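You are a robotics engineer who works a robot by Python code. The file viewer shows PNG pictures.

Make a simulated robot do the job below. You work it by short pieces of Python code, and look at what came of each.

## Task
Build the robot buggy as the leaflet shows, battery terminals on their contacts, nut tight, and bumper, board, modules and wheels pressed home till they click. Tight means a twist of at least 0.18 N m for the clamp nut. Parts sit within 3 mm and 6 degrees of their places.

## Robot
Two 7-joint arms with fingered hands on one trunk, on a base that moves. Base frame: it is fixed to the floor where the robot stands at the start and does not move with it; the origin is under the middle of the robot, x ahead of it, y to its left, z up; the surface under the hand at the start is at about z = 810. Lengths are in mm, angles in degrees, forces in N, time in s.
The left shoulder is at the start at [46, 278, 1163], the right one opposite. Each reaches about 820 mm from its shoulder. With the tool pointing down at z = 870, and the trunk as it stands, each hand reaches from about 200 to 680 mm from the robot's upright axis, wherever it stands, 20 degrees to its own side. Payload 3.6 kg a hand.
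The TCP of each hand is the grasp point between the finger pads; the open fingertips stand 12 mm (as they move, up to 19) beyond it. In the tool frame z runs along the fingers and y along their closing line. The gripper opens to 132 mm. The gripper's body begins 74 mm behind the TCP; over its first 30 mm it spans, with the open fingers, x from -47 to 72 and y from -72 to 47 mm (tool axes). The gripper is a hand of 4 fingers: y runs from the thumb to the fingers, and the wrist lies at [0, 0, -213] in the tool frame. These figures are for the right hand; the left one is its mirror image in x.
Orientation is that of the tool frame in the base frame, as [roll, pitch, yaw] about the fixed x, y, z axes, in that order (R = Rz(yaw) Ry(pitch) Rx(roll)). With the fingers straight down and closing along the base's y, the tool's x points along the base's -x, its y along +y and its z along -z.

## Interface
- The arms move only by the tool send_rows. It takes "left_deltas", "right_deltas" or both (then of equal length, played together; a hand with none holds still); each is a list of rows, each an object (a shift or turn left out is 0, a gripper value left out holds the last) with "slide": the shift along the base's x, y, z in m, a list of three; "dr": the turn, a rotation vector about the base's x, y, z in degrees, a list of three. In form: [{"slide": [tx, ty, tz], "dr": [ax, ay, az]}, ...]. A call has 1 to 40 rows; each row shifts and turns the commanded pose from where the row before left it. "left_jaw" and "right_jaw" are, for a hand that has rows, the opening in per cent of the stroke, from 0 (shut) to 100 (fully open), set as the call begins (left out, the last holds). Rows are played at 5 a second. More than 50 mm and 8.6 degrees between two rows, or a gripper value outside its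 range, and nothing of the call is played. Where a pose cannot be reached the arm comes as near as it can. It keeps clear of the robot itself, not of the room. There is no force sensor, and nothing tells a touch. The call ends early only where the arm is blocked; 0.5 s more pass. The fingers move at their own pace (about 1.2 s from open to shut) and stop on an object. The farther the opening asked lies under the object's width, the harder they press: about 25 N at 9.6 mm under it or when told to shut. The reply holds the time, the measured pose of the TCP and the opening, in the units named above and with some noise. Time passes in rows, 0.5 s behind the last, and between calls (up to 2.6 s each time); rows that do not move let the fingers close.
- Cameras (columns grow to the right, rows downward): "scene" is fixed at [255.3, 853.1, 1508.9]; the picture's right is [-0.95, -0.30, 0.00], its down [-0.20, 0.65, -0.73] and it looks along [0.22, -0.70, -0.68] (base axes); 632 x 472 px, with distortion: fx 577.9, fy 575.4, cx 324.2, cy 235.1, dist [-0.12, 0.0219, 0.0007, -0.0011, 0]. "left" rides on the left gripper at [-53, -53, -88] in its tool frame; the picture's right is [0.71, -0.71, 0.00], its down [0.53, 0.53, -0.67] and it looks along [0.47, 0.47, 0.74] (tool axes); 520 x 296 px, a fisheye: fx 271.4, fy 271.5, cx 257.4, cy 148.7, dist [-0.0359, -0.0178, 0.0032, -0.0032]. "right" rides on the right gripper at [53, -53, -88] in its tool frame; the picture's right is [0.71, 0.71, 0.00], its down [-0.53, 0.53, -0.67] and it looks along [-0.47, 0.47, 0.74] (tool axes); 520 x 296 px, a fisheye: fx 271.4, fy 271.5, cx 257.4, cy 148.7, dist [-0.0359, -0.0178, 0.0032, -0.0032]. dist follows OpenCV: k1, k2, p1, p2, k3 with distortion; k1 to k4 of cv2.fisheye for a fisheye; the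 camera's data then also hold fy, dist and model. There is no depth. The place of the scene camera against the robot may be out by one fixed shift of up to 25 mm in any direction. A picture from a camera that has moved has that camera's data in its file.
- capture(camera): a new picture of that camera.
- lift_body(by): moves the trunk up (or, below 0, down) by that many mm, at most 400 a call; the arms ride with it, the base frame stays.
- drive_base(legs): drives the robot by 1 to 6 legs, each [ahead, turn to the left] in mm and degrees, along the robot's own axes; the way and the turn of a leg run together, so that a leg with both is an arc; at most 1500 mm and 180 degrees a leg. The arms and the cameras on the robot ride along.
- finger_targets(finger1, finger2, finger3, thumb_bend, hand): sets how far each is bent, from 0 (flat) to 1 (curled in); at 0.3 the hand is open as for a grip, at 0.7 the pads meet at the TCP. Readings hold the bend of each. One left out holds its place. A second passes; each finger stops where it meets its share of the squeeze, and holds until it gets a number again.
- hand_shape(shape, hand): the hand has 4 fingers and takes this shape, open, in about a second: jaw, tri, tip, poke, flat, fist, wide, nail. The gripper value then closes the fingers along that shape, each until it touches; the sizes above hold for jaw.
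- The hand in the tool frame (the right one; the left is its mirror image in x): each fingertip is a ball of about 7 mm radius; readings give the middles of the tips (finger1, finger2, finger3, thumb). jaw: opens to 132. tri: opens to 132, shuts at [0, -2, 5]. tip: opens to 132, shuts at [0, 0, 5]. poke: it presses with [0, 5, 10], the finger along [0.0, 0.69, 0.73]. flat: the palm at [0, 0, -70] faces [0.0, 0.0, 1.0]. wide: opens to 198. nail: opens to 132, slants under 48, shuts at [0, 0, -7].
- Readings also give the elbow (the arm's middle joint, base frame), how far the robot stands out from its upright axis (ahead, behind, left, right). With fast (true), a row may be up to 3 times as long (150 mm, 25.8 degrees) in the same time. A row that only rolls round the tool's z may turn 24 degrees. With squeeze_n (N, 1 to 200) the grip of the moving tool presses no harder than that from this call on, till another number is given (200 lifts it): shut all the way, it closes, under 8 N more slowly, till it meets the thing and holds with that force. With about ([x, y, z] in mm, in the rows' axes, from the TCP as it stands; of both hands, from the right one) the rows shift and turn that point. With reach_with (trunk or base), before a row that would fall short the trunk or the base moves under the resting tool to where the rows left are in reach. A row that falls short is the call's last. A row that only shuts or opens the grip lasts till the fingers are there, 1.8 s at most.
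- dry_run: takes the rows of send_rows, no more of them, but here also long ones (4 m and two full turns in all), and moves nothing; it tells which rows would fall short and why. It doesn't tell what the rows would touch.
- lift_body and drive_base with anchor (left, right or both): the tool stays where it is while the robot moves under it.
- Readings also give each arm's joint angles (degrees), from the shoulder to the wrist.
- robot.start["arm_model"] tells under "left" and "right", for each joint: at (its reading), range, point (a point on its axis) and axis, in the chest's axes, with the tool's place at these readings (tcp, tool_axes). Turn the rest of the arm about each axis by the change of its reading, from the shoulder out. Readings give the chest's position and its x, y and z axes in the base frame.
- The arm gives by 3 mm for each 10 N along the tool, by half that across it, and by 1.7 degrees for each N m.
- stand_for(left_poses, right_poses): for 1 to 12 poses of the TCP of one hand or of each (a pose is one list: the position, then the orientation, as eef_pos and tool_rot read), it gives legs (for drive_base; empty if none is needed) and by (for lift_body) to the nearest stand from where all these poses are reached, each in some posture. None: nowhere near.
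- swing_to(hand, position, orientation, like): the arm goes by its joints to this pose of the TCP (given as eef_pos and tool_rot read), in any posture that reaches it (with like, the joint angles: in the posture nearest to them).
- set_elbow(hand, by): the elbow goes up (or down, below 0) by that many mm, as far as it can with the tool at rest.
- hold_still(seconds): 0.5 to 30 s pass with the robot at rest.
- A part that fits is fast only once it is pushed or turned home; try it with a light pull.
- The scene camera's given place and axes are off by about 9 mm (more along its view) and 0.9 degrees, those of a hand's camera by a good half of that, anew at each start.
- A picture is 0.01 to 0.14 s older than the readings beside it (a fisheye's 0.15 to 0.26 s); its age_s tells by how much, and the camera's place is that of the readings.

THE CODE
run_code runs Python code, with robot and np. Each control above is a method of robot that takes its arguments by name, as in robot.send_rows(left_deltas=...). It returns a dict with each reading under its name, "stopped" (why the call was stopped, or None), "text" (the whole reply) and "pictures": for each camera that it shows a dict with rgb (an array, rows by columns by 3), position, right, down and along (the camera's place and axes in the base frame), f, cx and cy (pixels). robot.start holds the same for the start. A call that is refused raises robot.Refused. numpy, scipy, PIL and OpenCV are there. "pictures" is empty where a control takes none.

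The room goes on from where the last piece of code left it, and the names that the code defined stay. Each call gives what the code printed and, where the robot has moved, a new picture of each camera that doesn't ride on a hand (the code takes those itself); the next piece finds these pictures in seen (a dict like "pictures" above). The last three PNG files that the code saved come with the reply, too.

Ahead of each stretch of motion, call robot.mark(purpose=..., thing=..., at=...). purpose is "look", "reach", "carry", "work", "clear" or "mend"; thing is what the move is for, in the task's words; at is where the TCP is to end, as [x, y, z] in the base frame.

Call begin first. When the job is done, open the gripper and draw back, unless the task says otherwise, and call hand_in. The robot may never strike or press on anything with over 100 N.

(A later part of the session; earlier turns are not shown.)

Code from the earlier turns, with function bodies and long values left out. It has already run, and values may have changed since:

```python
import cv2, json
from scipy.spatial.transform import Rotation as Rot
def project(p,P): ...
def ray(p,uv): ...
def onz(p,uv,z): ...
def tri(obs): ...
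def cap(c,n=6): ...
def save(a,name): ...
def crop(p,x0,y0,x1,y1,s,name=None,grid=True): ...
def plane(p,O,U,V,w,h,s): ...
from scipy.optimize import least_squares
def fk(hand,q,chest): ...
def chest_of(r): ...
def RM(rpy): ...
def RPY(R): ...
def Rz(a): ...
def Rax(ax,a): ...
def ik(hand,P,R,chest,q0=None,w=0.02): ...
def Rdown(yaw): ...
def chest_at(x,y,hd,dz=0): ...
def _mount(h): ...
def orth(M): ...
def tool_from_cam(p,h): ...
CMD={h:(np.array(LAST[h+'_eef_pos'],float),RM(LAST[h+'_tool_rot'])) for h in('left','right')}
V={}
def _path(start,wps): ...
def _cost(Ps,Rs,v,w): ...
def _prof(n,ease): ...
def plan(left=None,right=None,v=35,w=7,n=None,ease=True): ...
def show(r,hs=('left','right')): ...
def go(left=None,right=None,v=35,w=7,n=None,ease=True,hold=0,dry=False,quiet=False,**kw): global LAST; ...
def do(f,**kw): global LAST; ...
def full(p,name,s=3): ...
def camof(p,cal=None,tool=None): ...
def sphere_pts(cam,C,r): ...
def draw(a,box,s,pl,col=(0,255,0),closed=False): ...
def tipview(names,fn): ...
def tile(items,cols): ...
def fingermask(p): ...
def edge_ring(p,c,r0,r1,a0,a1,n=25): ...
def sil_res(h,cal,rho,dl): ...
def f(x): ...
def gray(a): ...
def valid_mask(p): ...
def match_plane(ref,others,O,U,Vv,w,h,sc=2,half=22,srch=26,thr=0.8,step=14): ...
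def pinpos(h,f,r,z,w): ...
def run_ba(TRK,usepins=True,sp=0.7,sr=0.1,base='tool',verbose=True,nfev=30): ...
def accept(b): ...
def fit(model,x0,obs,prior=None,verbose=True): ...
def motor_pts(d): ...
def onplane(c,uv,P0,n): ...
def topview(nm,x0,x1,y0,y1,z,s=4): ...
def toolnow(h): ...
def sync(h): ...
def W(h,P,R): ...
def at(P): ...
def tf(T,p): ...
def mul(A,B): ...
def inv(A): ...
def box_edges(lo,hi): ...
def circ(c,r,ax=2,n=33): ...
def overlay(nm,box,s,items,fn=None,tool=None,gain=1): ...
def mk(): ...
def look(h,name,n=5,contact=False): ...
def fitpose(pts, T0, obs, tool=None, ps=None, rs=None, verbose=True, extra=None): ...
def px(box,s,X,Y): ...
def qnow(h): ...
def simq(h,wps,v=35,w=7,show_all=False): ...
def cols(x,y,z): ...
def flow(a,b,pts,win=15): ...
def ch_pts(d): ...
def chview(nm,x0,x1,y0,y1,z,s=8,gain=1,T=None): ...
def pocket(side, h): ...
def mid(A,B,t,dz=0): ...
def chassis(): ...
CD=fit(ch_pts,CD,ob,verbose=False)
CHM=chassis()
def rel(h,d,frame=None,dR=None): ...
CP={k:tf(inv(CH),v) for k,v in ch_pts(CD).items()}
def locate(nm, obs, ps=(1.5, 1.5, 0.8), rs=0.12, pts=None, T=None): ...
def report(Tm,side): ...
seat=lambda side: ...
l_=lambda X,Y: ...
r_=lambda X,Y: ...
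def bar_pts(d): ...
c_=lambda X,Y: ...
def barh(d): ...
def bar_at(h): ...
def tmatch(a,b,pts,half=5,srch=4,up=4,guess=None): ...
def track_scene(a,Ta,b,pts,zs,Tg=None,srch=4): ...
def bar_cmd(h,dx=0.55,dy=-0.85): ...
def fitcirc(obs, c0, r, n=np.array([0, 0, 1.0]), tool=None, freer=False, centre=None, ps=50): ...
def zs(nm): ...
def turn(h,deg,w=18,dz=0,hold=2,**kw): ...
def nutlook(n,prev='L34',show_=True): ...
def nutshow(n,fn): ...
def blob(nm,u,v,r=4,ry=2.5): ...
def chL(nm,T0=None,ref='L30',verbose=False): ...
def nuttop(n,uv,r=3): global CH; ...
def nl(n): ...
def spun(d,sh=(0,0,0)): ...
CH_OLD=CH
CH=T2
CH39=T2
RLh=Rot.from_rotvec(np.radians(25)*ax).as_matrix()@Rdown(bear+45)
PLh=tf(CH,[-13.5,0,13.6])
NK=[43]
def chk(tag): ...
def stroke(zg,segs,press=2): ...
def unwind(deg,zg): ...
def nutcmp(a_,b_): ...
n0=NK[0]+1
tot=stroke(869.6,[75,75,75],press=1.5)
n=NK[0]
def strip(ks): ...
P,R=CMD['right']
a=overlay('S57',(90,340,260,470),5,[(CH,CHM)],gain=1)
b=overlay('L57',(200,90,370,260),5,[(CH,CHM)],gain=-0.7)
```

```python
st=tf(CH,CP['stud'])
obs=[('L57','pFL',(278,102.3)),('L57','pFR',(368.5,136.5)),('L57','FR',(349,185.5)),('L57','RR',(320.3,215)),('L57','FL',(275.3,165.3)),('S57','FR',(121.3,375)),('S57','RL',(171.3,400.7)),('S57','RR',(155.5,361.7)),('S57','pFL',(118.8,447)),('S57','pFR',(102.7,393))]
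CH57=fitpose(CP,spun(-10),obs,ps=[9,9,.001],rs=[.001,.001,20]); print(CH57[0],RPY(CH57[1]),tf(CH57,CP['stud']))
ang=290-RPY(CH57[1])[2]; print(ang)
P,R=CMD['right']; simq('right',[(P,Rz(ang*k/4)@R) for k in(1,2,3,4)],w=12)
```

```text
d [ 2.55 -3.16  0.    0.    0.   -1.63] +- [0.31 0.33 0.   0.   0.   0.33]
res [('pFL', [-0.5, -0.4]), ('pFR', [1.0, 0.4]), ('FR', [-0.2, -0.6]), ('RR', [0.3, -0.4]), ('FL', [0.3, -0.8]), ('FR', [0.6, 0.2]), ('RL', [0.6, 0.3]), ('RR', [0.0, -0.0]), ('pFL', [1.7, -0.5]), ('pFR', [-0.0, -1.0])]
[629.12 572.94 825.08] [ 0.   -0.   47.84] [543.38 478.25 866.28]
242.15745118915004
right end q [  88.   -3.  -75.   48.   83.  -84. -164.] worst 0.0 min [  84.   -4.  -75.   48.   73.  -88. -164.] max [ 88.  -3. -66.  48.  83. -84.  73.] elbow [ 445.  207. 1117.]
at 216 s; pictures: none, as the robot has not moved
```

```python
robot.mark(purpose='mend',thing='chassis',at=at(CMD['right'][0]))
go(right=[rel('right',[0,0,0.4])],n=1,quiet=True)
turn('right',242,w=13,hold=3)
look('left','L58',5); look('right','R58',4); look('scene','S58',4); print(zs('R58'))
CH=CH57; st=tf(CH,CP['stud']); Tg=spun(242)
a=overlay('S58',(130,290,280,420),6,[(Tg,CHM)],gain=1)
b=overlay('L58',(200,170,360,290),6,[(Tg,CHM)],gain=-0.7)
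save(tile([a,b],2),'a.png'); overlay('R58',(0,0,520,296),3,[(Tg,CHM)],'b.png',gain=-0.7);
```

```text
right: pos [543.2 478.7 870.9] err [1.  0.7 0.9] rot err [ 0.09 -0.05  0.2 ] open 20.0 bend [0.65, 0.64, 0.65, 0.64] q [88.4, -3.0, -74.9, 47.7, 83.3, -84.0, -163.6]
[870.     0.36   1.08   0.04   1.     0.7    0.9    0.03   0.04   0.24]
at 222 s; pictures: scene, a.png, b.png
```

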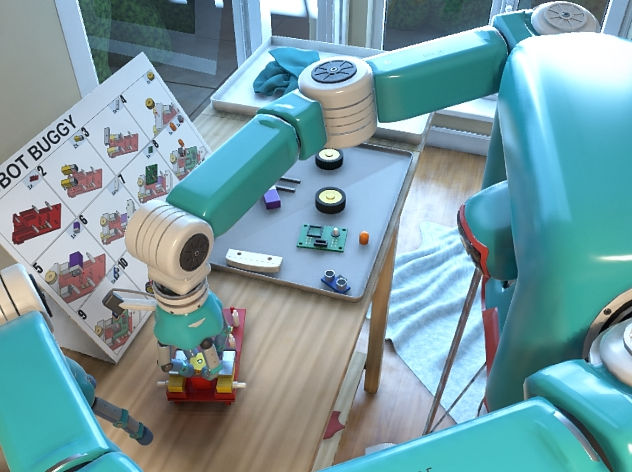

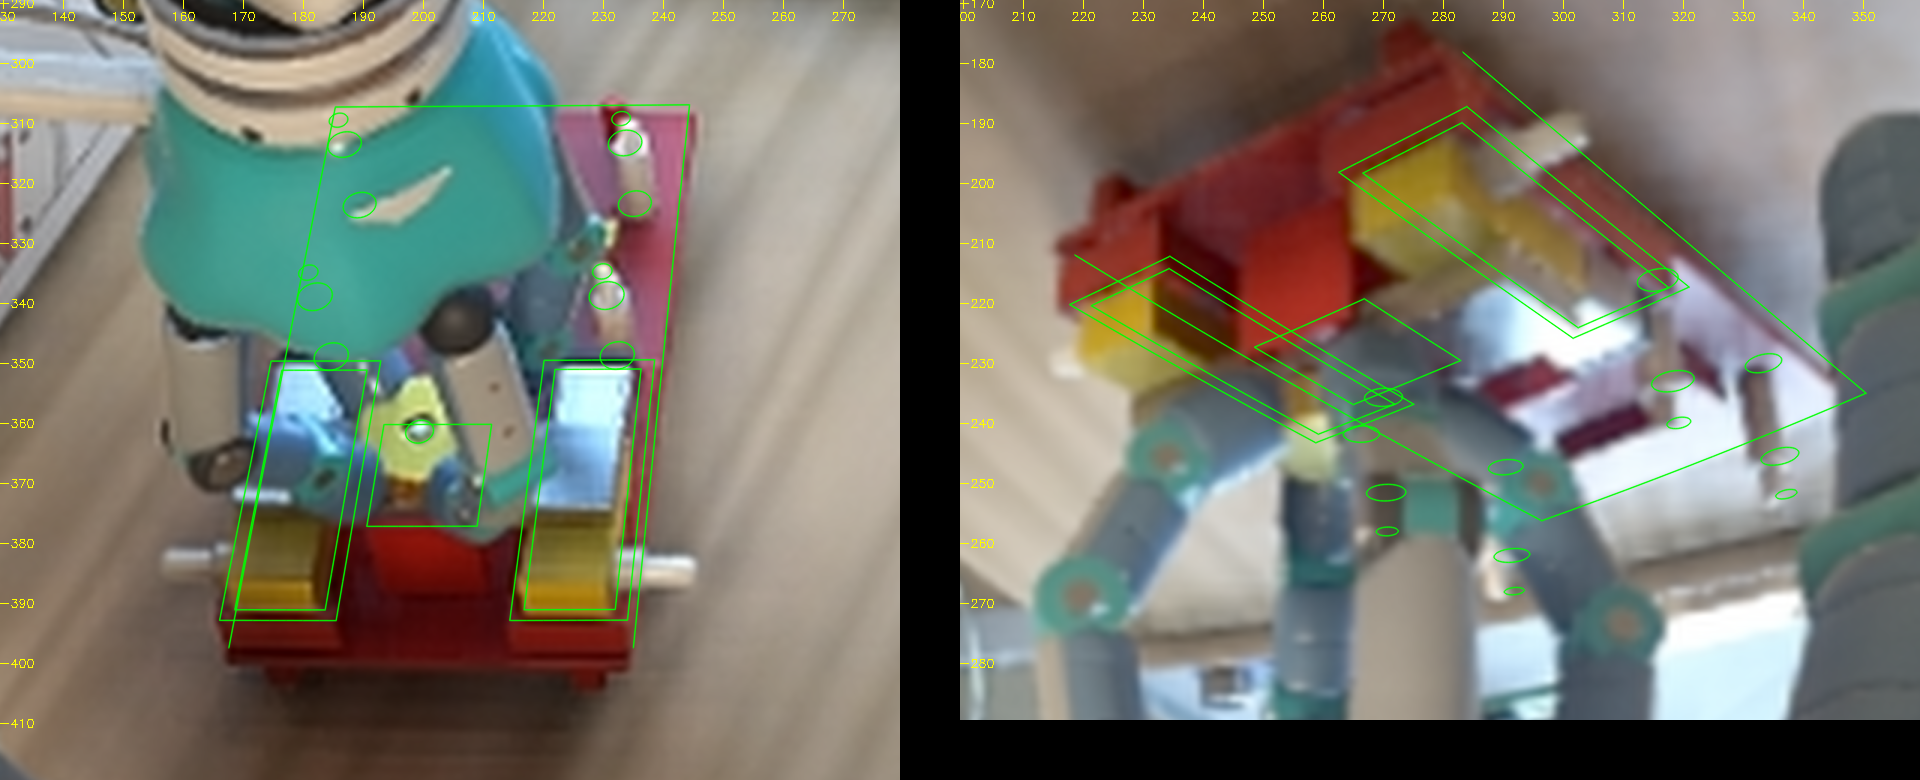

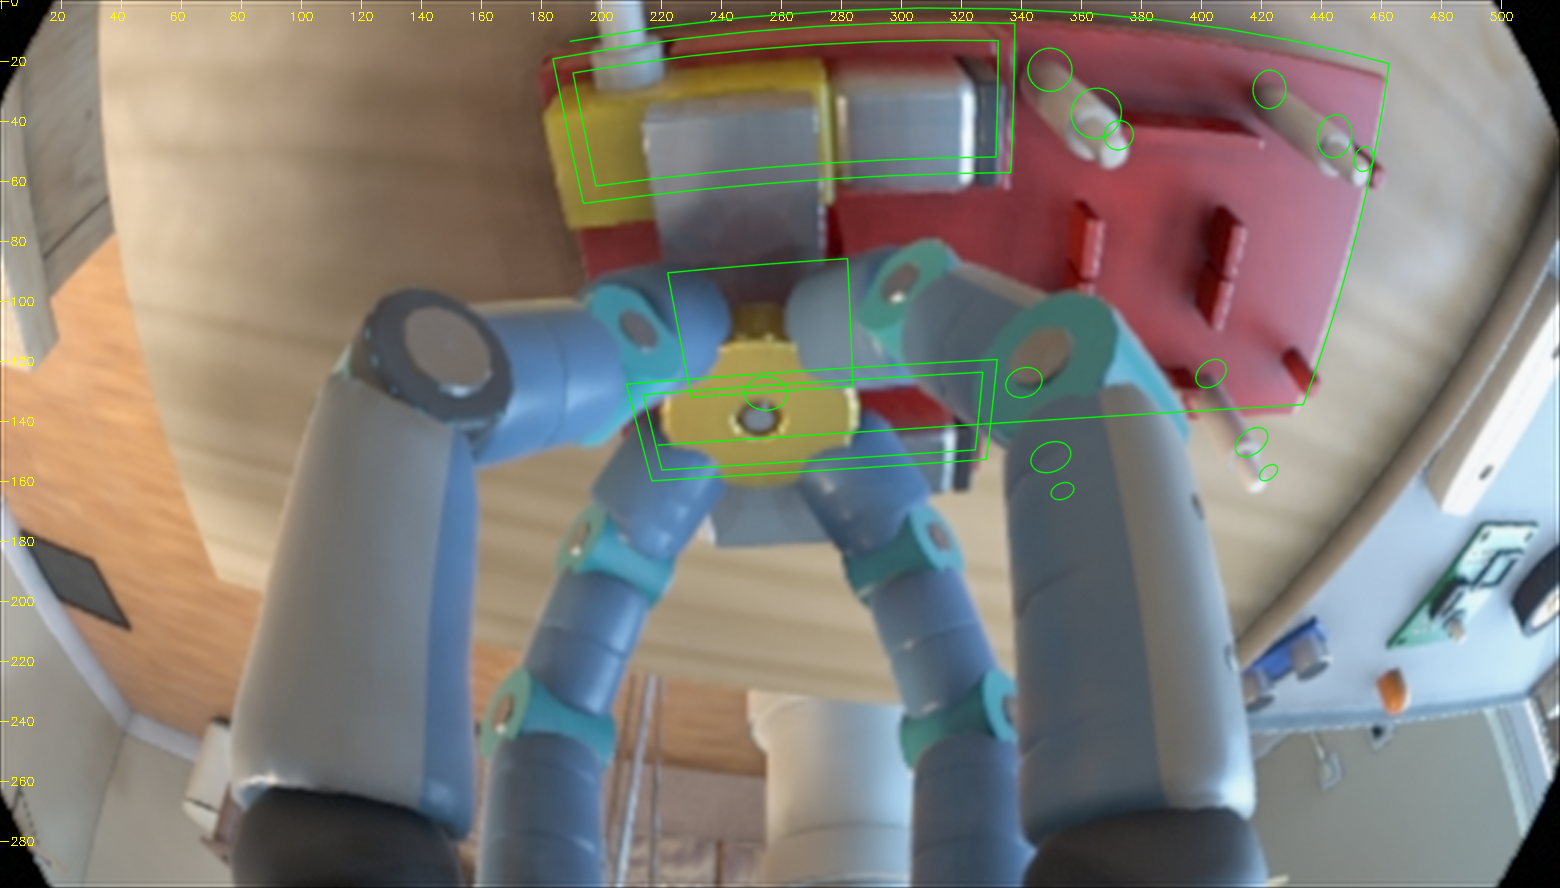

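```python
robot.mark(purpose='clear',thing='clamp nut',at=[543,479,915])
go(right=[rel('right',[0,0,-1.5])],n=1,quiet=True)
go(right=[rel('right',[0,0,0.5])],n=3,right_jaw=40,quiet=True)
go(right=[rel('right',[0,0,15]),rel('right',[4,-14,45],dR=Rz(-10))],v=16,hold=3)
look('left','L59',6); look('right','R59',5); look('scene','S59',6)
CH=Tg
a=overlay('S59',(130,290,280,420),6,[(Tg,CHM)],gain=1)
b=overlay('L59',(200,170,360,290),6,[(Tg,CHM)],gain=-0.7)
save(tile([a,b],2),'a.png'); overlay('R59',(0,0,520,296),3,[(Tg,CHM)],'b.png',gain=-0.7);
```

```text
right: pos [546.8 464.6 915.8] err [0.6 0.6 1.8] rot err [ 0. -0. -0.] open 52.7 bend [0.54, 0.54, 0.54, 0.54] q [90.7, 2.3, -71.7, 55.1, 84.5, -88.5, -151.0]
at 226 s; pictures: scene, a.png, b.png
```

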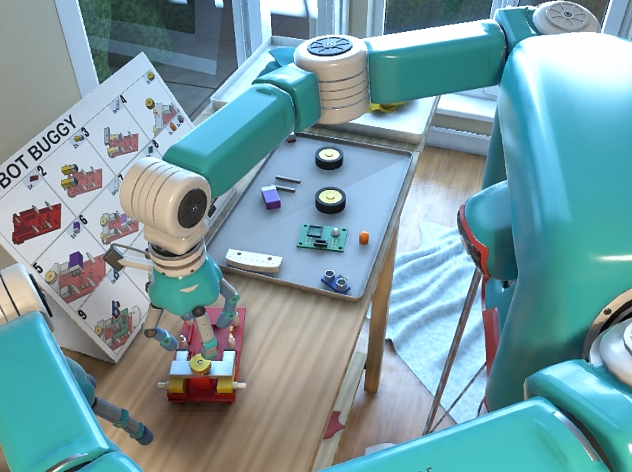

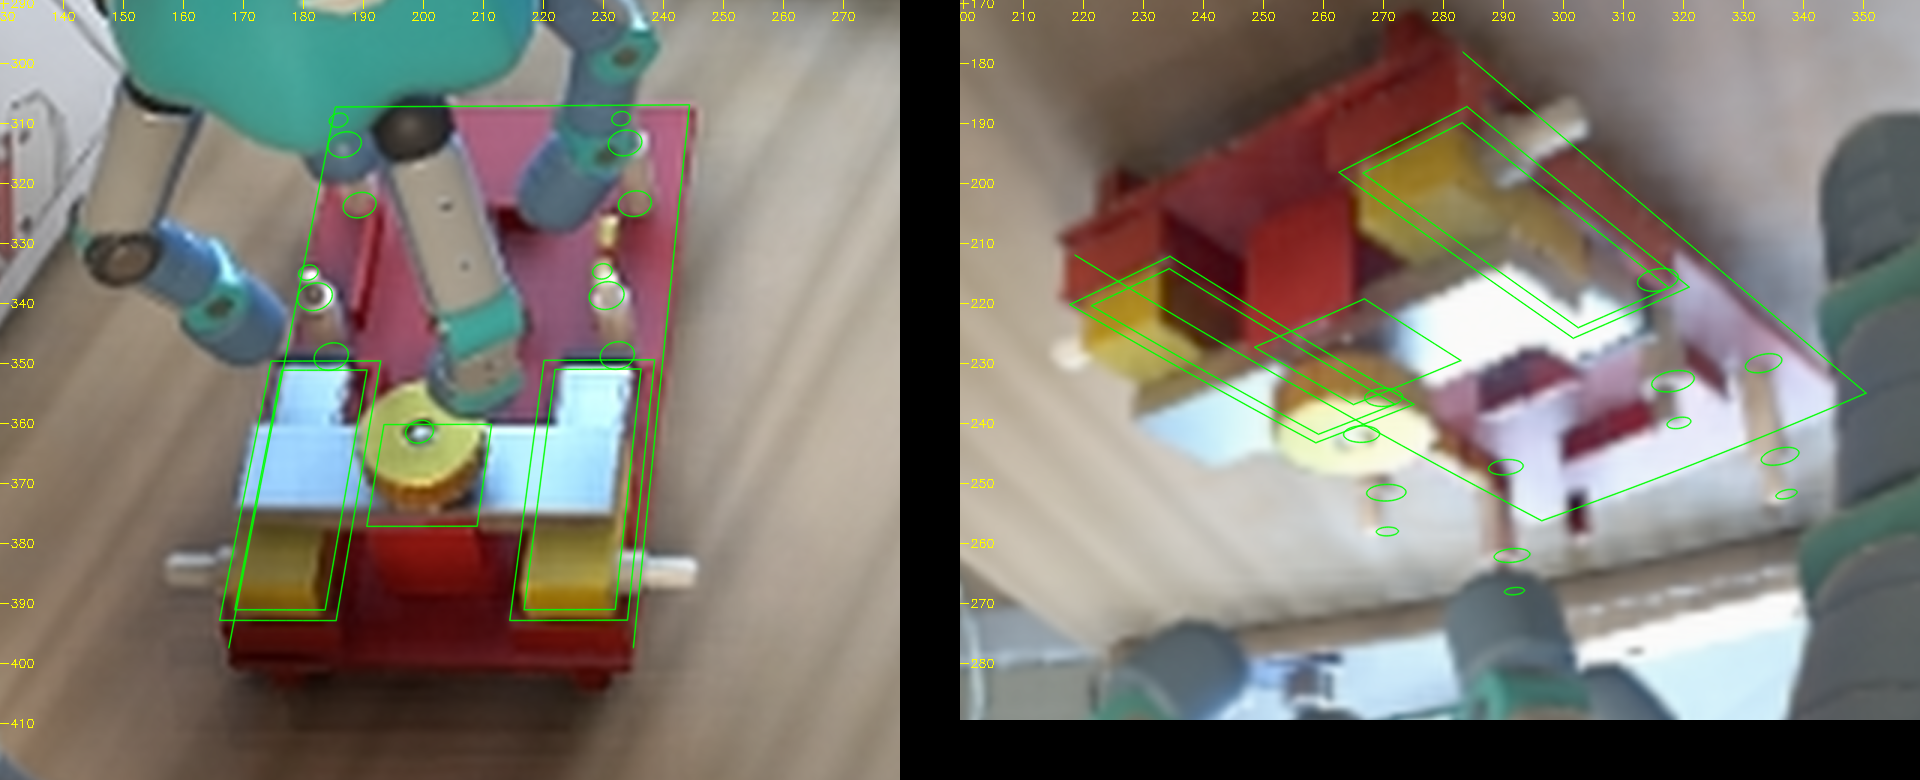

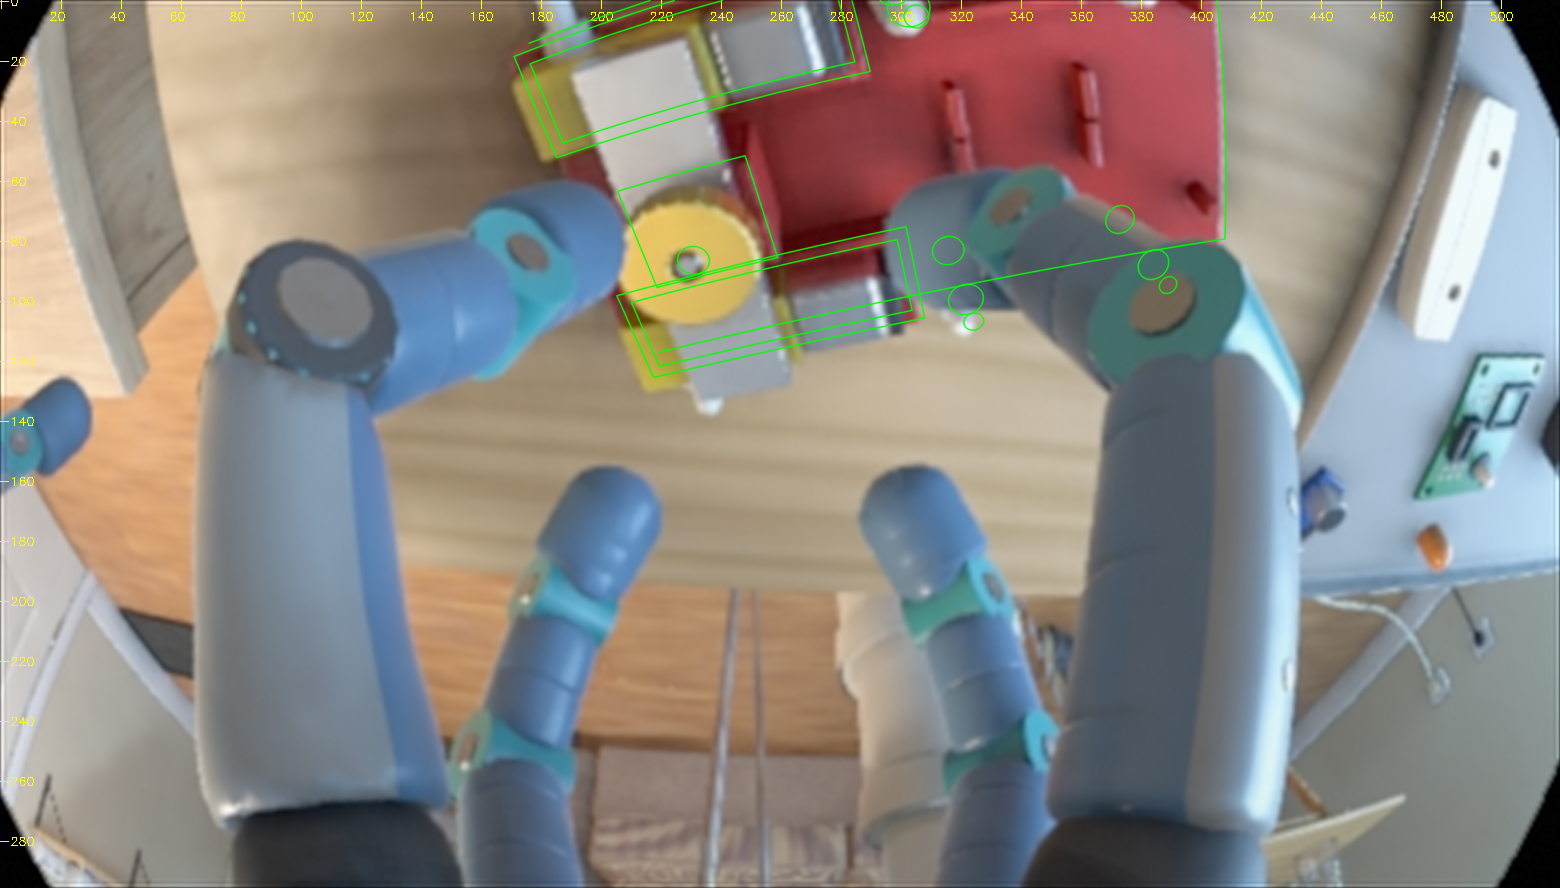

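```python
obs=[('R59','stud',(229.5,87.5),1.5),('R59','RR',(321.2,108.8)),('R59','pFR',(405.8,80.8)),('S59','RL',(181,334.6)),('S59','RR',(230.3,334.6)),('S59','pFR',(245.3,307.5)),('S59','stud',(199.5,361.3)),('L59','FL',(335.2,252.5),1.2),('L59','RR',(268,257.7),1.2)]
CH=fitpose(CP,Tg,obs,ps=[9,9,.001],rs=[.001,.001,20]); print(CH[0],RPY(CH[1]),tf(CH,CP['stud'])); CH59=CH
a=overlay('L39',(235,110,345,220),9,[],gain=-0.75); b=overlay('L57',(255,110,365,220),9,[],gain=-0.75); save(tile([a,b],2)[:,:1990],'a.png')
a=overlay('R58',(330,10,470,150),7,[],gain=-0.75); b=overlay('S39',(110,375,200,450),11,[],gain=-0.75); save(tile([a,b],2)[:,:1990],'b.png')
```

```text
d [-2.    0.55  0.    0.    0.   -0.62] +- [0.46 0.48 0.   0.   0.   0.37]
res [('stud', [-0.6, -0.2]), ('RR', [0.8, -0.4]), ('pFR', [0.2, 0.4]), ('RL', [0.4, 0.7]), ('RR', [0.1, 1.0]), ('pFR', [0.2, 0.3]), ('stud', [0.0, 0.9]), ('FL', [0.8, -0.3]), ('RR', [1.4, 0.3])]
[584.74 358.65 825.08] [  0.    -0.   -70.78] [542.69 479.27 866.28]
at 226 s; pictures: a.png, b.png
```

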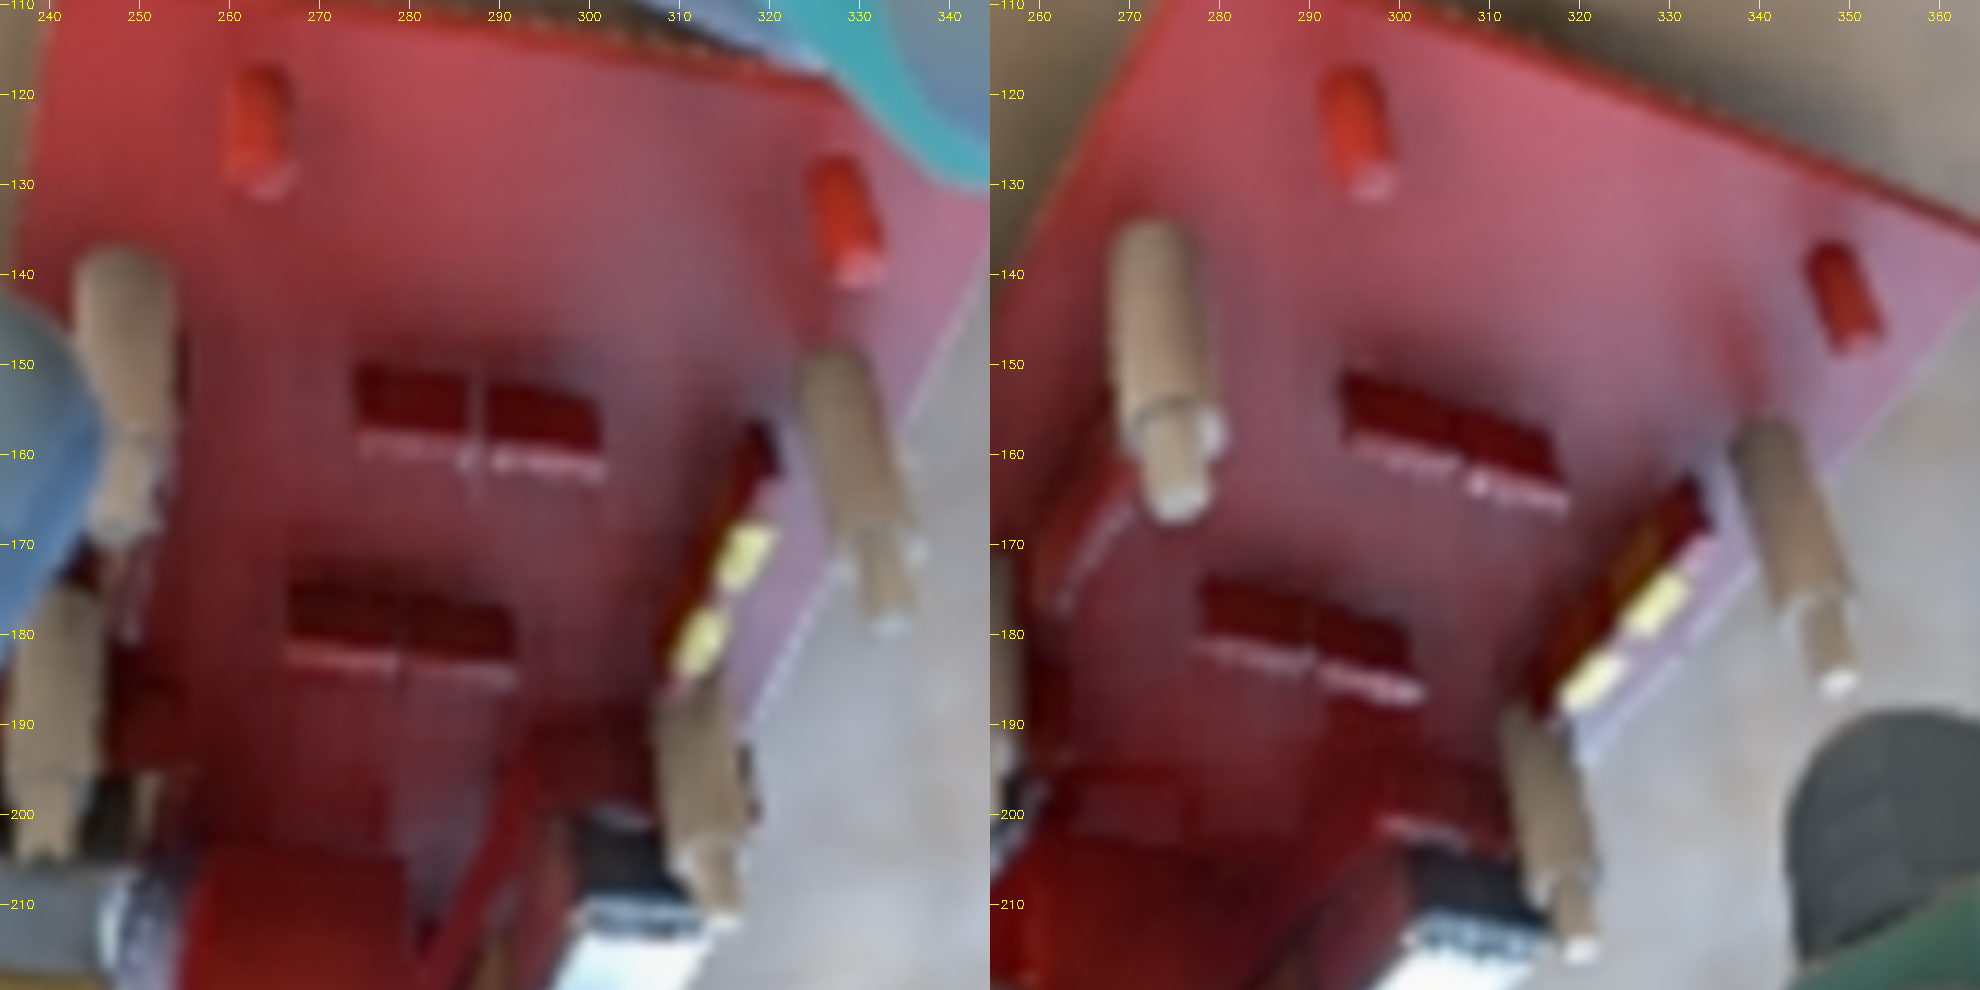

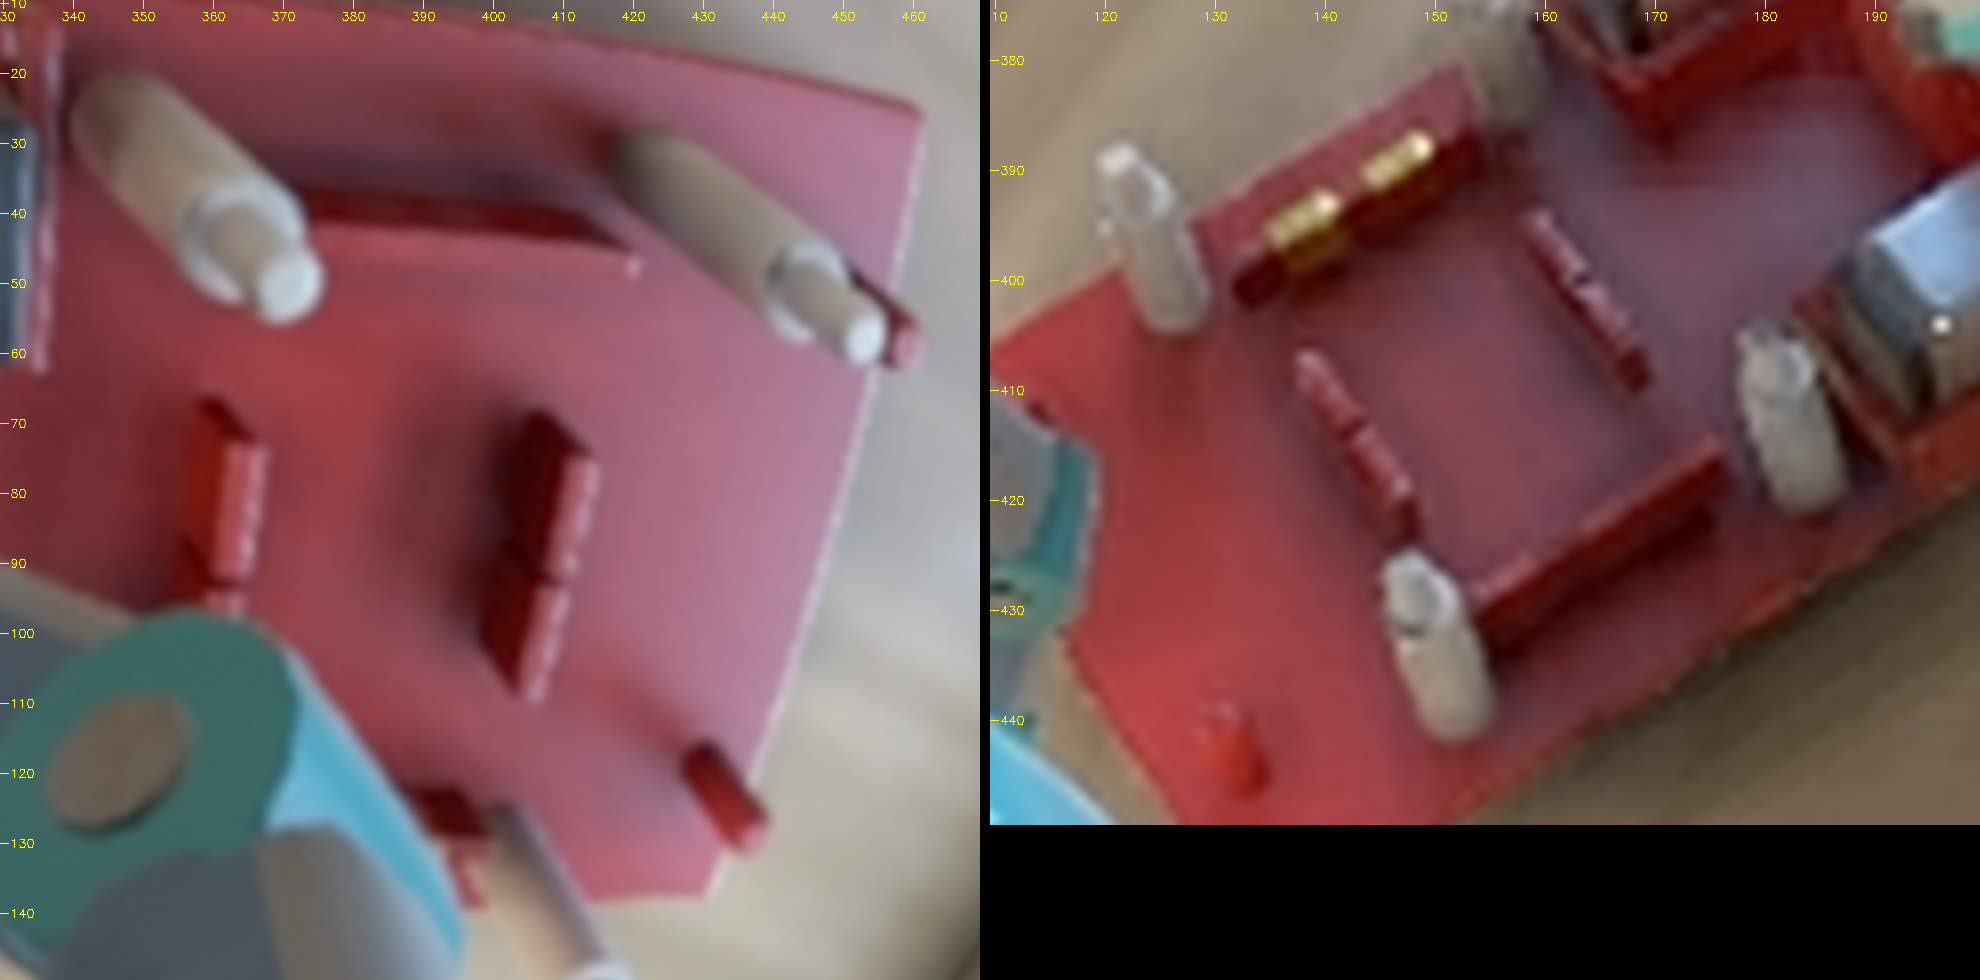

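```python
OB={'L39':dict(dL=(263.7,129.3),dR=(329.7,139.3),fl=(274.5,158.5),fr=(301.3,161.7),rl=(266.3,182),rr=(291.5,184.8),cf=(317.3,171.5),cr=(312.2,181),wf=(320,163.3),lr=(249,180.5),FL=(247.8,167.3),FR=(333.3,178.8),RR=(314.6,211.7),RL=(238.7,204.3),pFL=(241.3,104.8)),
'L57':dict(dL=(296.7,129.7),dR=(351,147),fl=(294.5,158.7),fr=(318.3,165.3),rl=(277.5,181.3),rr=(302.3,186.7),cf=(328.7,176.7),cr=(321.5,185.3),wf=(334,169.3),lr=(262.7,177),FL=(275.3,164.8),FR=(348.8,185.3),RR=(320,215),pFL=(278,102.3),pFR=(368.5,136.5)),
'R58':dict(RL=(369.7,50),FL=(452.7,57.7),dL=(458.3,59),dR=(437,128.7),fl=(412.7,75),fr=(405,109.3),rl=(365,73),lf=(420,47),pFL=(461,24.5),pFR=(431,137.5),FR=(418,161.3),wf=(397,129.5)),
'S39':dict(FR=(121.2,388.8),FL=(147.3,426),RL=(179.5,405.5),cf=(138,394.5),cr=(146.5,389.3),fr=(138,406.7),rr=(158.7,394),lr=(174.8,415.3),dL=(131,440.3),pFL=(133.8,460.8),RR=(152.8,369.6)),
'R59':dict(fr=(365.7,54.5),rl=(317,28.5),dR=(402.3,68.7),RR=(321.2,108.8),pFR=(405.8,80.8))}
TV={'L39':CH39,'L57':CH57,'R58':CH,'S39':CH39,'R59':CH}
def baymodel(d):
    p={'dL':[d['dx'],d['dy'],d['dh']],'dR':[d['dx'],-d['dy'],d['dh']],'fl':[d['f'],d['y1'],d['rh']],'fr':[d['f'],d['y0'],d['rh']],'rl':[d['r'],d['y1'],d['rh']],'rr':[d['r'],d['y0'],d['rh']],
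       'cf':[d['cf'],d['cy'],d['ch']],'cr':[d['cr'],d['cy'],d['ch']],'wf':[d['wf'],d['wy'],d['wh']],'lr':[d['lr'],d['ly'],d['lh']],'lf':[d['wf'],d['ly'],d['lh']],
       'FL':[d['sf'],d['sy'],d['sh']],'FR':[d['sf'],-d['sy'],d['sh']],'RL':[d['sr'],d['sy'],d['sh']],'RR':[d['sr'],-d['sy'],d['sh']],'pFL':[0,d['w'],0],'pFR':[0,-d['w'],0]}
    return {k:np.array(v,float) for k,v in p.items()}
x0=dict(dx=-8,dy=26,dh=11,f=-40,r=-68,y1=11,y0=-11,rh=8,cf=-48,cr=-60,cy=-29,ch=8,wf=-39,wy=-30,wh=8,lr=-70,ly=28,lh=8,sf=CD['sf'],sr=CD['sr'],sy=CD['sy'],sh=CD['sh'],w=CD['w'])
names=list(x0); vs=list(OB); cams={k:camof(V[k]) for k in vs}
def f(v):
    d=dict(zip(names,v)); P=baymodel(d); r=[]
    for i,k in enumerate(vs):
        e=v[len(names)+6*i:len(names)+6*i+6]; T=mul(TV[k],(e[:3],Rot.from_rotvec(np.radians(e[3:])).as_matrix()))
        r+=[(project(cams[k],tf(T,P[q]))-np.array(uv))/0.5 for q,uv in OB[k].items()]
        r.append(e/np.array([1.5,1.5,1,.4,.8,.6]))
    r.append([(d[k]-CD[k])/0.3 for k in('sf','sr','sy','sh','w')])
    return np.concatenate(r)
s=least_squares(f,np.r_[[x0[k] for k in names],np.zeros(6*len(vs))],loss='soft_l1',f_scale=1.5)
sd=np.sqrt(np.diag(np.linalg.pinv(s.jac.T@s.jac))); BD=dict(zip(names,s.x)); print(' '.join(f'{k}={BD[k]:.2f}±{e:.2f}' for k,e in zip(names,sd)))
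print(s.x[len(names):].reshape(-1,6)); print(np.round(s.fun*0.5,1))
BAY=baymodel(BD)
```

```text
dx=-9.20±0.26 dy=25.73±0.18 dh=12.88±0.31 f=-38.74±0.26 r=-69.04±0.29 y1=11.85±0.23 y0=-11.61±0.24 rh=10.64±0.34 cf=-47.42±0.66 cr=-60.16±0.71 cy=-28.37±0.55 ch=10.92±0.78 wf=-38.93±0.35 wy=-28.68±0.38 wh=8.85±0.49 lr=-68.58±0.71 ly=28.79±0.45 lh=11.71±0.71 sf=-31.68±0.22 sr=-77.35±0.25 sy=33.85±0.15 sh=32.38±0.25 w=44.46±0.18
[[-0.53  0.01  0.12 -0.21 -0.2   0.11]
 [-0.45 -0.18 -0.45  0.33  0.25 -0.23]
 [-0.62 -0.85  0.46  0.48  0.13 -0.01]
 [ 1.11  0.29  0.27 -0.16 -0.1   0.03]
 [-0.49  0.64  0.29 -0.03  0.29 -0.15]]
[ 0.5 -0.3 -0.  -0.  -0.6 -0.4  0.1  0.1  0.1  0.1  0.3  0.3 -0.5 -0.   0.   0.   0.  -0.3 -1.3 -0.2 -0.3  0.6  0.3 -0.2 -0.   0.2  0.7 -0.   0.3
  0.3 -0.2  0.   0.1 -0.3 -0.1  0.1 -0.3 -0.5 -0.2  1.2  0.1 -0.2  0.1  0.3  1.6 -0.3 -0.5  0.2  0.2 -0.   0.2 -0.1 -0.3 -0.3 -0.7  0.   0.2  0.1
 -0.1 -0.1  0.4 -0.1 -0.4 -0.2  0.5  0.5 -0.2 -0.1 -0.2  0.4  0.2 -0.2  0.  -0.3 -0.2 -0.1 -0.3 -0.  -0.2  0.1  0.7 -0.3 -0.1  0.1 -0.1  0.  -0.6
  0.7  0.4  0.  -0.3 -0.3  0.5 -0.   0.3  0.4 -0.2 -0.3  0.2  0.6  0.1 -0.   0.1  0.3 -0.3  0.3  0.  -0.1 -0.  -0.1  0.1 -0.2  0.2  0.2  0.2  0.1
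 -0.5 -0.2  0.  -0.4  0.2 -0.5 -0.   0.6  0.4  0.1  0.1 -0.2 -0.1  0.  -0.8  0.   0.2  0.3  1.1  0.   0.  -0.3 -0.2 -0.  -0.2  0.2  0.1 -0.   0.2
 -0.1 -0.2 -0.3  0.3  0.4 -0.1]
at 226 s; pictures: none, as the robot has not moved
```

```python
def views_of(X,hands=('right',),n=8,mm=45,px_=400,mind=0):
    X=np.array(X,float); ims=[]
    for k,p in V.items():
        if p.get('hand') in hands:
            c=camof(p); 
            if (X-c['position'])@c['along']<=0: continue
            uv=project(c,X); d=np.linalg.norm(c['position']-X)
            if 10<uv[0]<p['rgb'].shape[1]-10 and 10<uv[1]<p['rgb'].shape[0]-10 and d>mind: ims.append((d,k,uv))
    ims.sort(key=lambda t:t[0]); return ims
def sheet(X,ks,mm=45,px_=480,cols=4,fn='a.png',items=[],gain=-0.8):
    out=[]
    for k in ks:
        c=camof(V[k]); uv=project(c,np.array(X,float)); d=np.linalg.norm(c['position']-X); r=round(mm*c['f']/d); u,v=np.round(uv)
        a=overlay(k,(u-r,v-r,u+r,v+r),px_/2/r,items,gain=gain); cv2.putText(a,k,(px_-70,px_-10),0,0.7,(255,255,0),2); out.append(a[:px_,:px_])
    save(tile(out,cols),fn)
L=views_of([612,80,822]); print([(k,round(d)) for d,k,_ in L])
sheet([612,80,822],[k for _,k,_ in L[:12]])
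```

```text
[('R5', 128), ('R4', 129), ('R6', 186), ('R3', 190), ('R3b', 190), ('R29', 239), ('R28', 241), ('R13', 269), ('R14', 273), ('R12', 274), ('R11', 297), ('R22', 305), ('R19', 318), ('R18', 334), ('R0', 456), ('R57', 486), ('R49', 487), ('R56', 488), ('R45', 488), ('R53', 488), ('R47', 488)]
at 226 s; pictures: a.png
```

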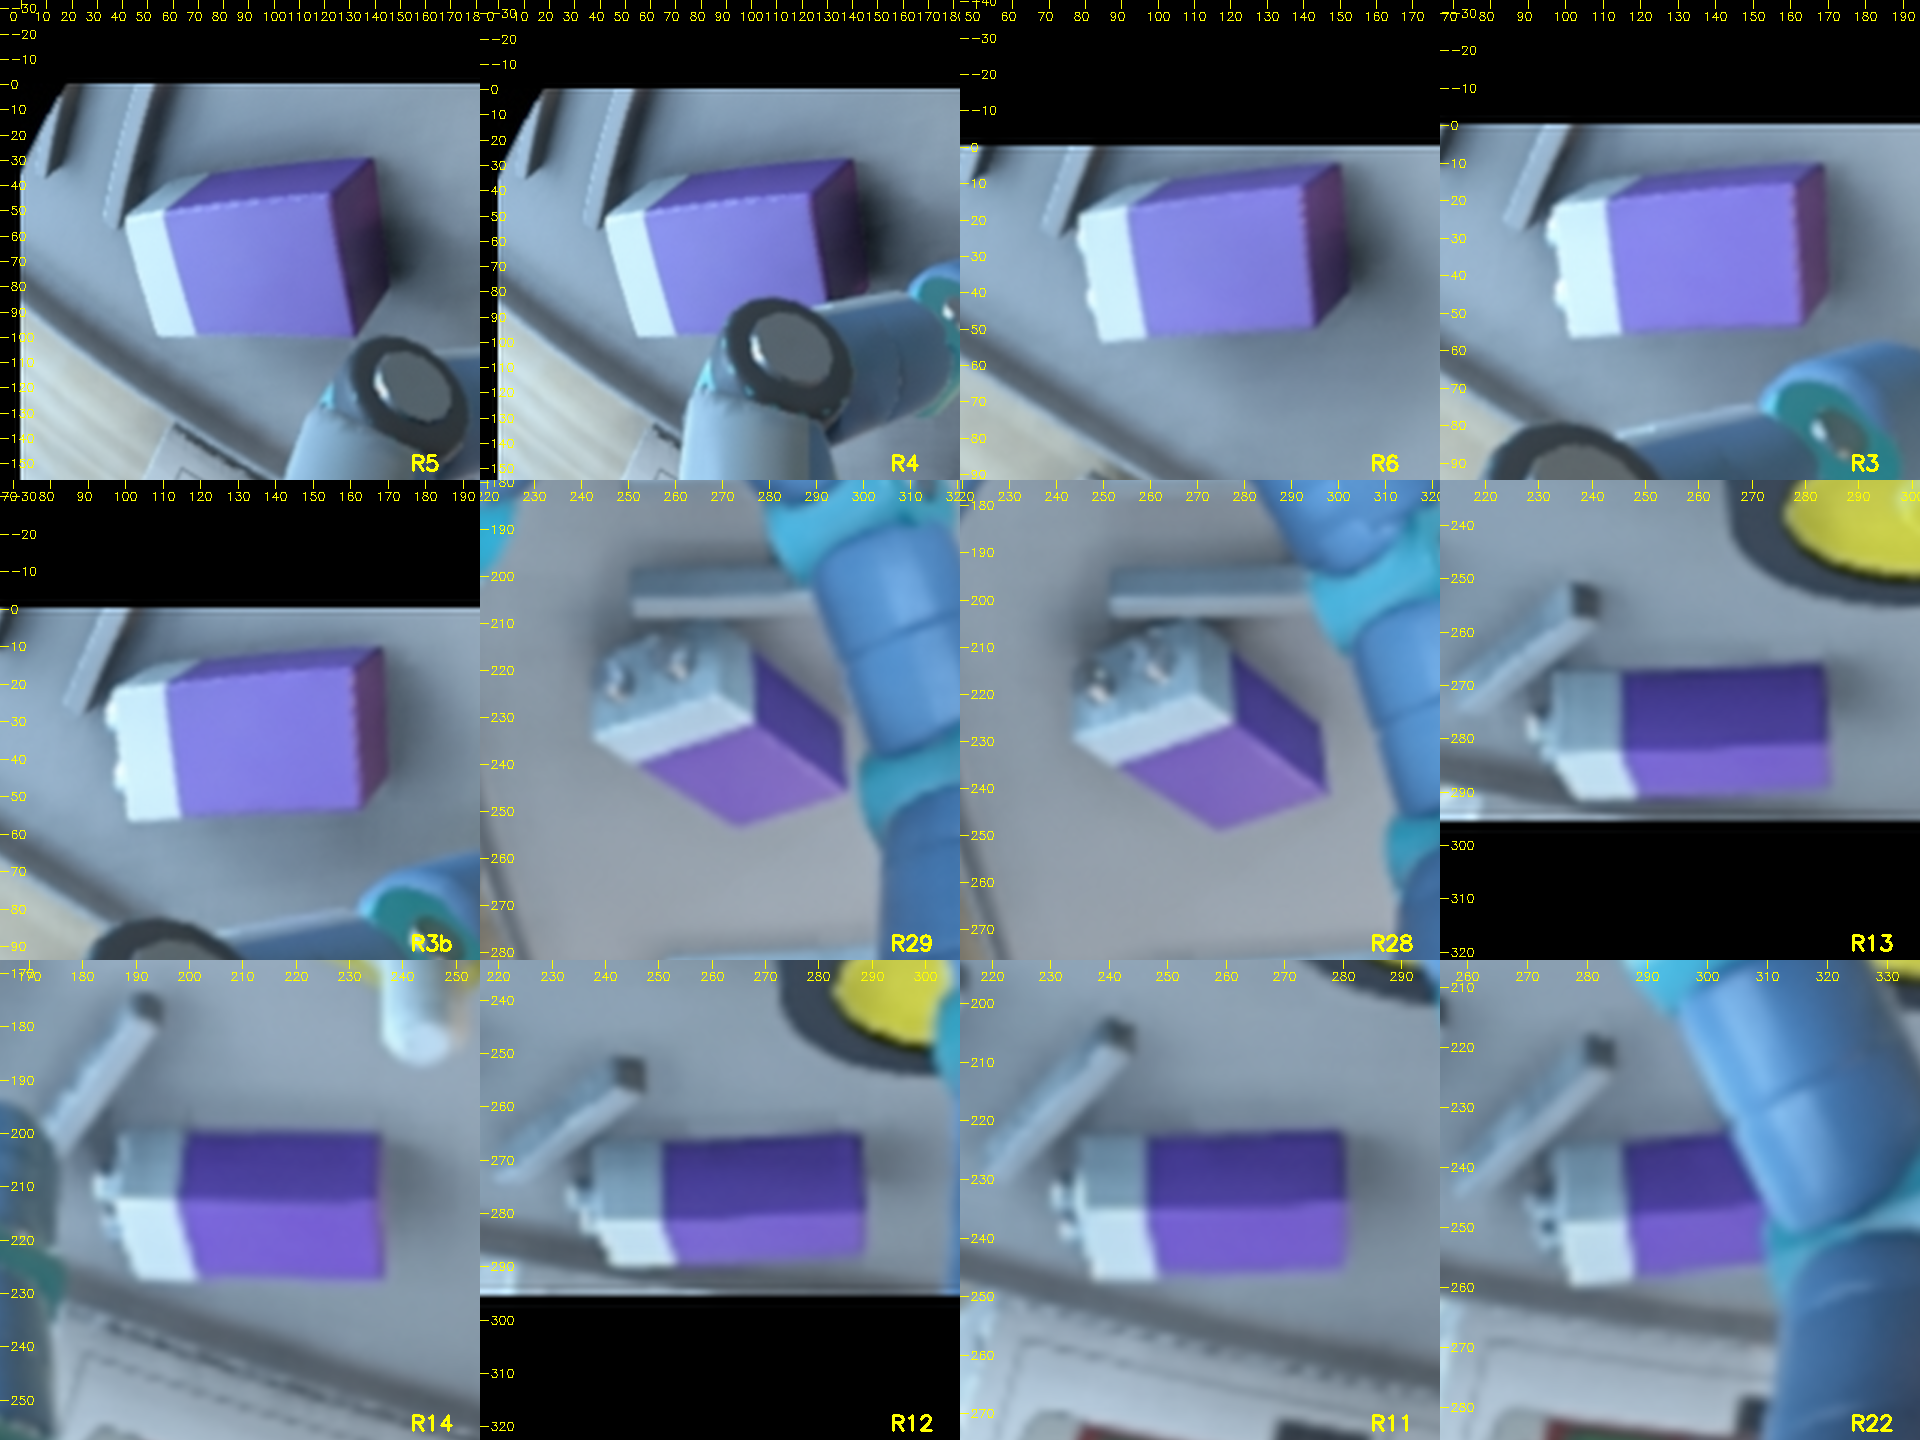

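```python
def batpts(d):
    L,Wd,H=d['L']/2,d['W']/2,d['H']
    return {'A':[L,-Wd,0],'B':[L,Wd,0],'C':[-L,Wd,0],'D':[-L,-Wd,0],'Db':[-L,-Wd,-H],'Cb':[-L,Wd,-H],'Ab':[L,-Wd,-H],'Bb':[L,Wd,-H],'t1':[L+d['t'],-6.35,-H/2],'t2':[L+d['t'],6.35,-H/2]}
def batmodel(d):
    T=(np.array([d['x'],d['y'],d['z']]),Rz(d['yaw'])); return {k:tf(T,np.array(v,float)) for k,v in batpts(d).items()}
obs=[('R5','A',(41.5,53)),('R5','B',(54.5,99.5)),('R5','C',(132,99.7)),('R5','D',(122.5,44)),('R5','Db',(139.5,29.5)),('R5','Cb',(145.5,81)),
('R6','A',(78,18)),('R6','B',(84.5,53)),('R6','C',(141.5,49)),('R6','D',(138.3,10.5)),('R6','Db',(148.8,4.3)),('R6','Cb',(151.5,37.5)),
('R28','A',(268,221)),('R28','B',(243.5,229.5)),('R28','C',(275,249.3)),('R28','D',(298,241)),('R28','Db',(296.5,226.7)),('R28','t1',(260,213.5),1.2),('R28','t2',(248,218),1.2),
('R14','A',(187,212.5)),('R14','B',(188.5,227.5)),('R14','D',(235.7,213)),('R14','C',(236.5,227.5)),('R14','Db',(235.7,200)),('R14','Ab',(186.5,200)),('R14','t1',(182.3,210.3))]
BT=fit(batmodel,dict(x=612,y=80,z=831,yaw=-50,L=46,W=26,H=17,t=3),obs)
BATP={k:np.array(v,float) for k,v in batpts(BT).items()}
BATM=box_edges([-BT['L']/2,-BT['W']/2,-BT['H']],[BT['L']/2,BT['W']/2,0])+[circ(BATP['t1'],3,0),circ(BATP['t2'],3,0)]
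TBAT=(np.array([BT['x'],BT['y'],BT['z']]),Rz(BT['yaw']))
print('rail',tri([(camof(V['R14']),(192.5,178.5)),(camof(V['R11']),(241.5,206.3))]), onz(camof(V['R28']),(251.5,201),819.5),onz(camof(V['R28']),(290,201),819.5))
def bayframe():
    o=[]
    for xx in(BD['f'],BD['r']): o+=box_edges([xx-1.25,BD['y0'],0],[xx+1.25,BD['y1'],BD['rh']])
    o+=box_edges([BD['lr'],27.5,0],[BD['wf'],30,BD['rh']]); o+=box_edges([BD['lr'],-30,0],[BD['wf'],-27.5,BD['rh']])
    for s_ in(1,-1): o+=[circ([BD['dx'],s_*BD['dy'],z],2.5) for z in(0,BD['dh'])]
    return o
BAYM=bayframe()
a=overlay('L57',(255,140,345,200),10,[(CH57,BAYM)],gain=-0.6); b=overlay('S39',(120,375,190,440),12,[(CH39,BAYM)],gain=-0.7); save(tile([a,b],2),'a.png')
L=[k for k in V if k in('L7','L8','L12','L13','L19','L20','L21')]; sheet(tf(CH_OLD,[-54,-15,5]),L,mm=40,fn='b.png',gain=-0.6)
```

```text
x=611.88±0.19 y=82.58±0.14 z=830.55±0.22 yaw=-54.74±0.26 L=47.01±0.31 W=25.45±0.23 H=15.60±0.36 t=4.94±1.13
res [('R5', 'A', [-0.9, 0.4]), ('R5', 'B', [-0.5, -0.7]), ('R5', 'C', [0.1, 0.1]), ('R5', 'D', [-0.6, -0.5]), ('R5', 'Db', [-1.0, -0.6]), ('R5', 'Cb', [-0.3, -0.6]), ('R6', 'A', [0.6, 0.9]), ('R6', 'B', [-0.0, -0.4]), ('R6', 'C', [1.7, 0.1]), ('R6', 'D', [1.3, 0.1]), ('R6', 'Db', [0.9, -0.4]), ('R6', 'Cb', [0.8, 2.1]), ('R28', 'A', [0.9, -1.0]), ('R28', 'B', [0.0, -0.1]), ('R28', 'C', [-1.0, 0.0]), ('R28', 'D', [-0.6, 0.6]), ('R28', 'Db', [-0.5, 0.7]), ('R28', 't1', [-1.3, -1.7]), ('R28', 't2', [-1.8, -1.2]), ('R14', 'A', [-0.7, 0.3]), ('R14', 'B', [2.5, -0.3]), ('R14', 'D', [-0.6, 0.6]), ('R14', 'C', [0.0, 0.5]), ('R14', 'Db', [-0.1, 0.7]), ('R14', 'Ab', [2.0, 0.2]), ('R14', 't1', [1.5, -0.2])]
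rail (array([581.27,  44.79, 817.08]), [array([ 0.2, -0.1]), array([-0.1,  0.1])]) [628.73  45.3  819.5 ] [598.35  45.92 819.5 ]
at 226 s; pictures: a.png, b.png
```

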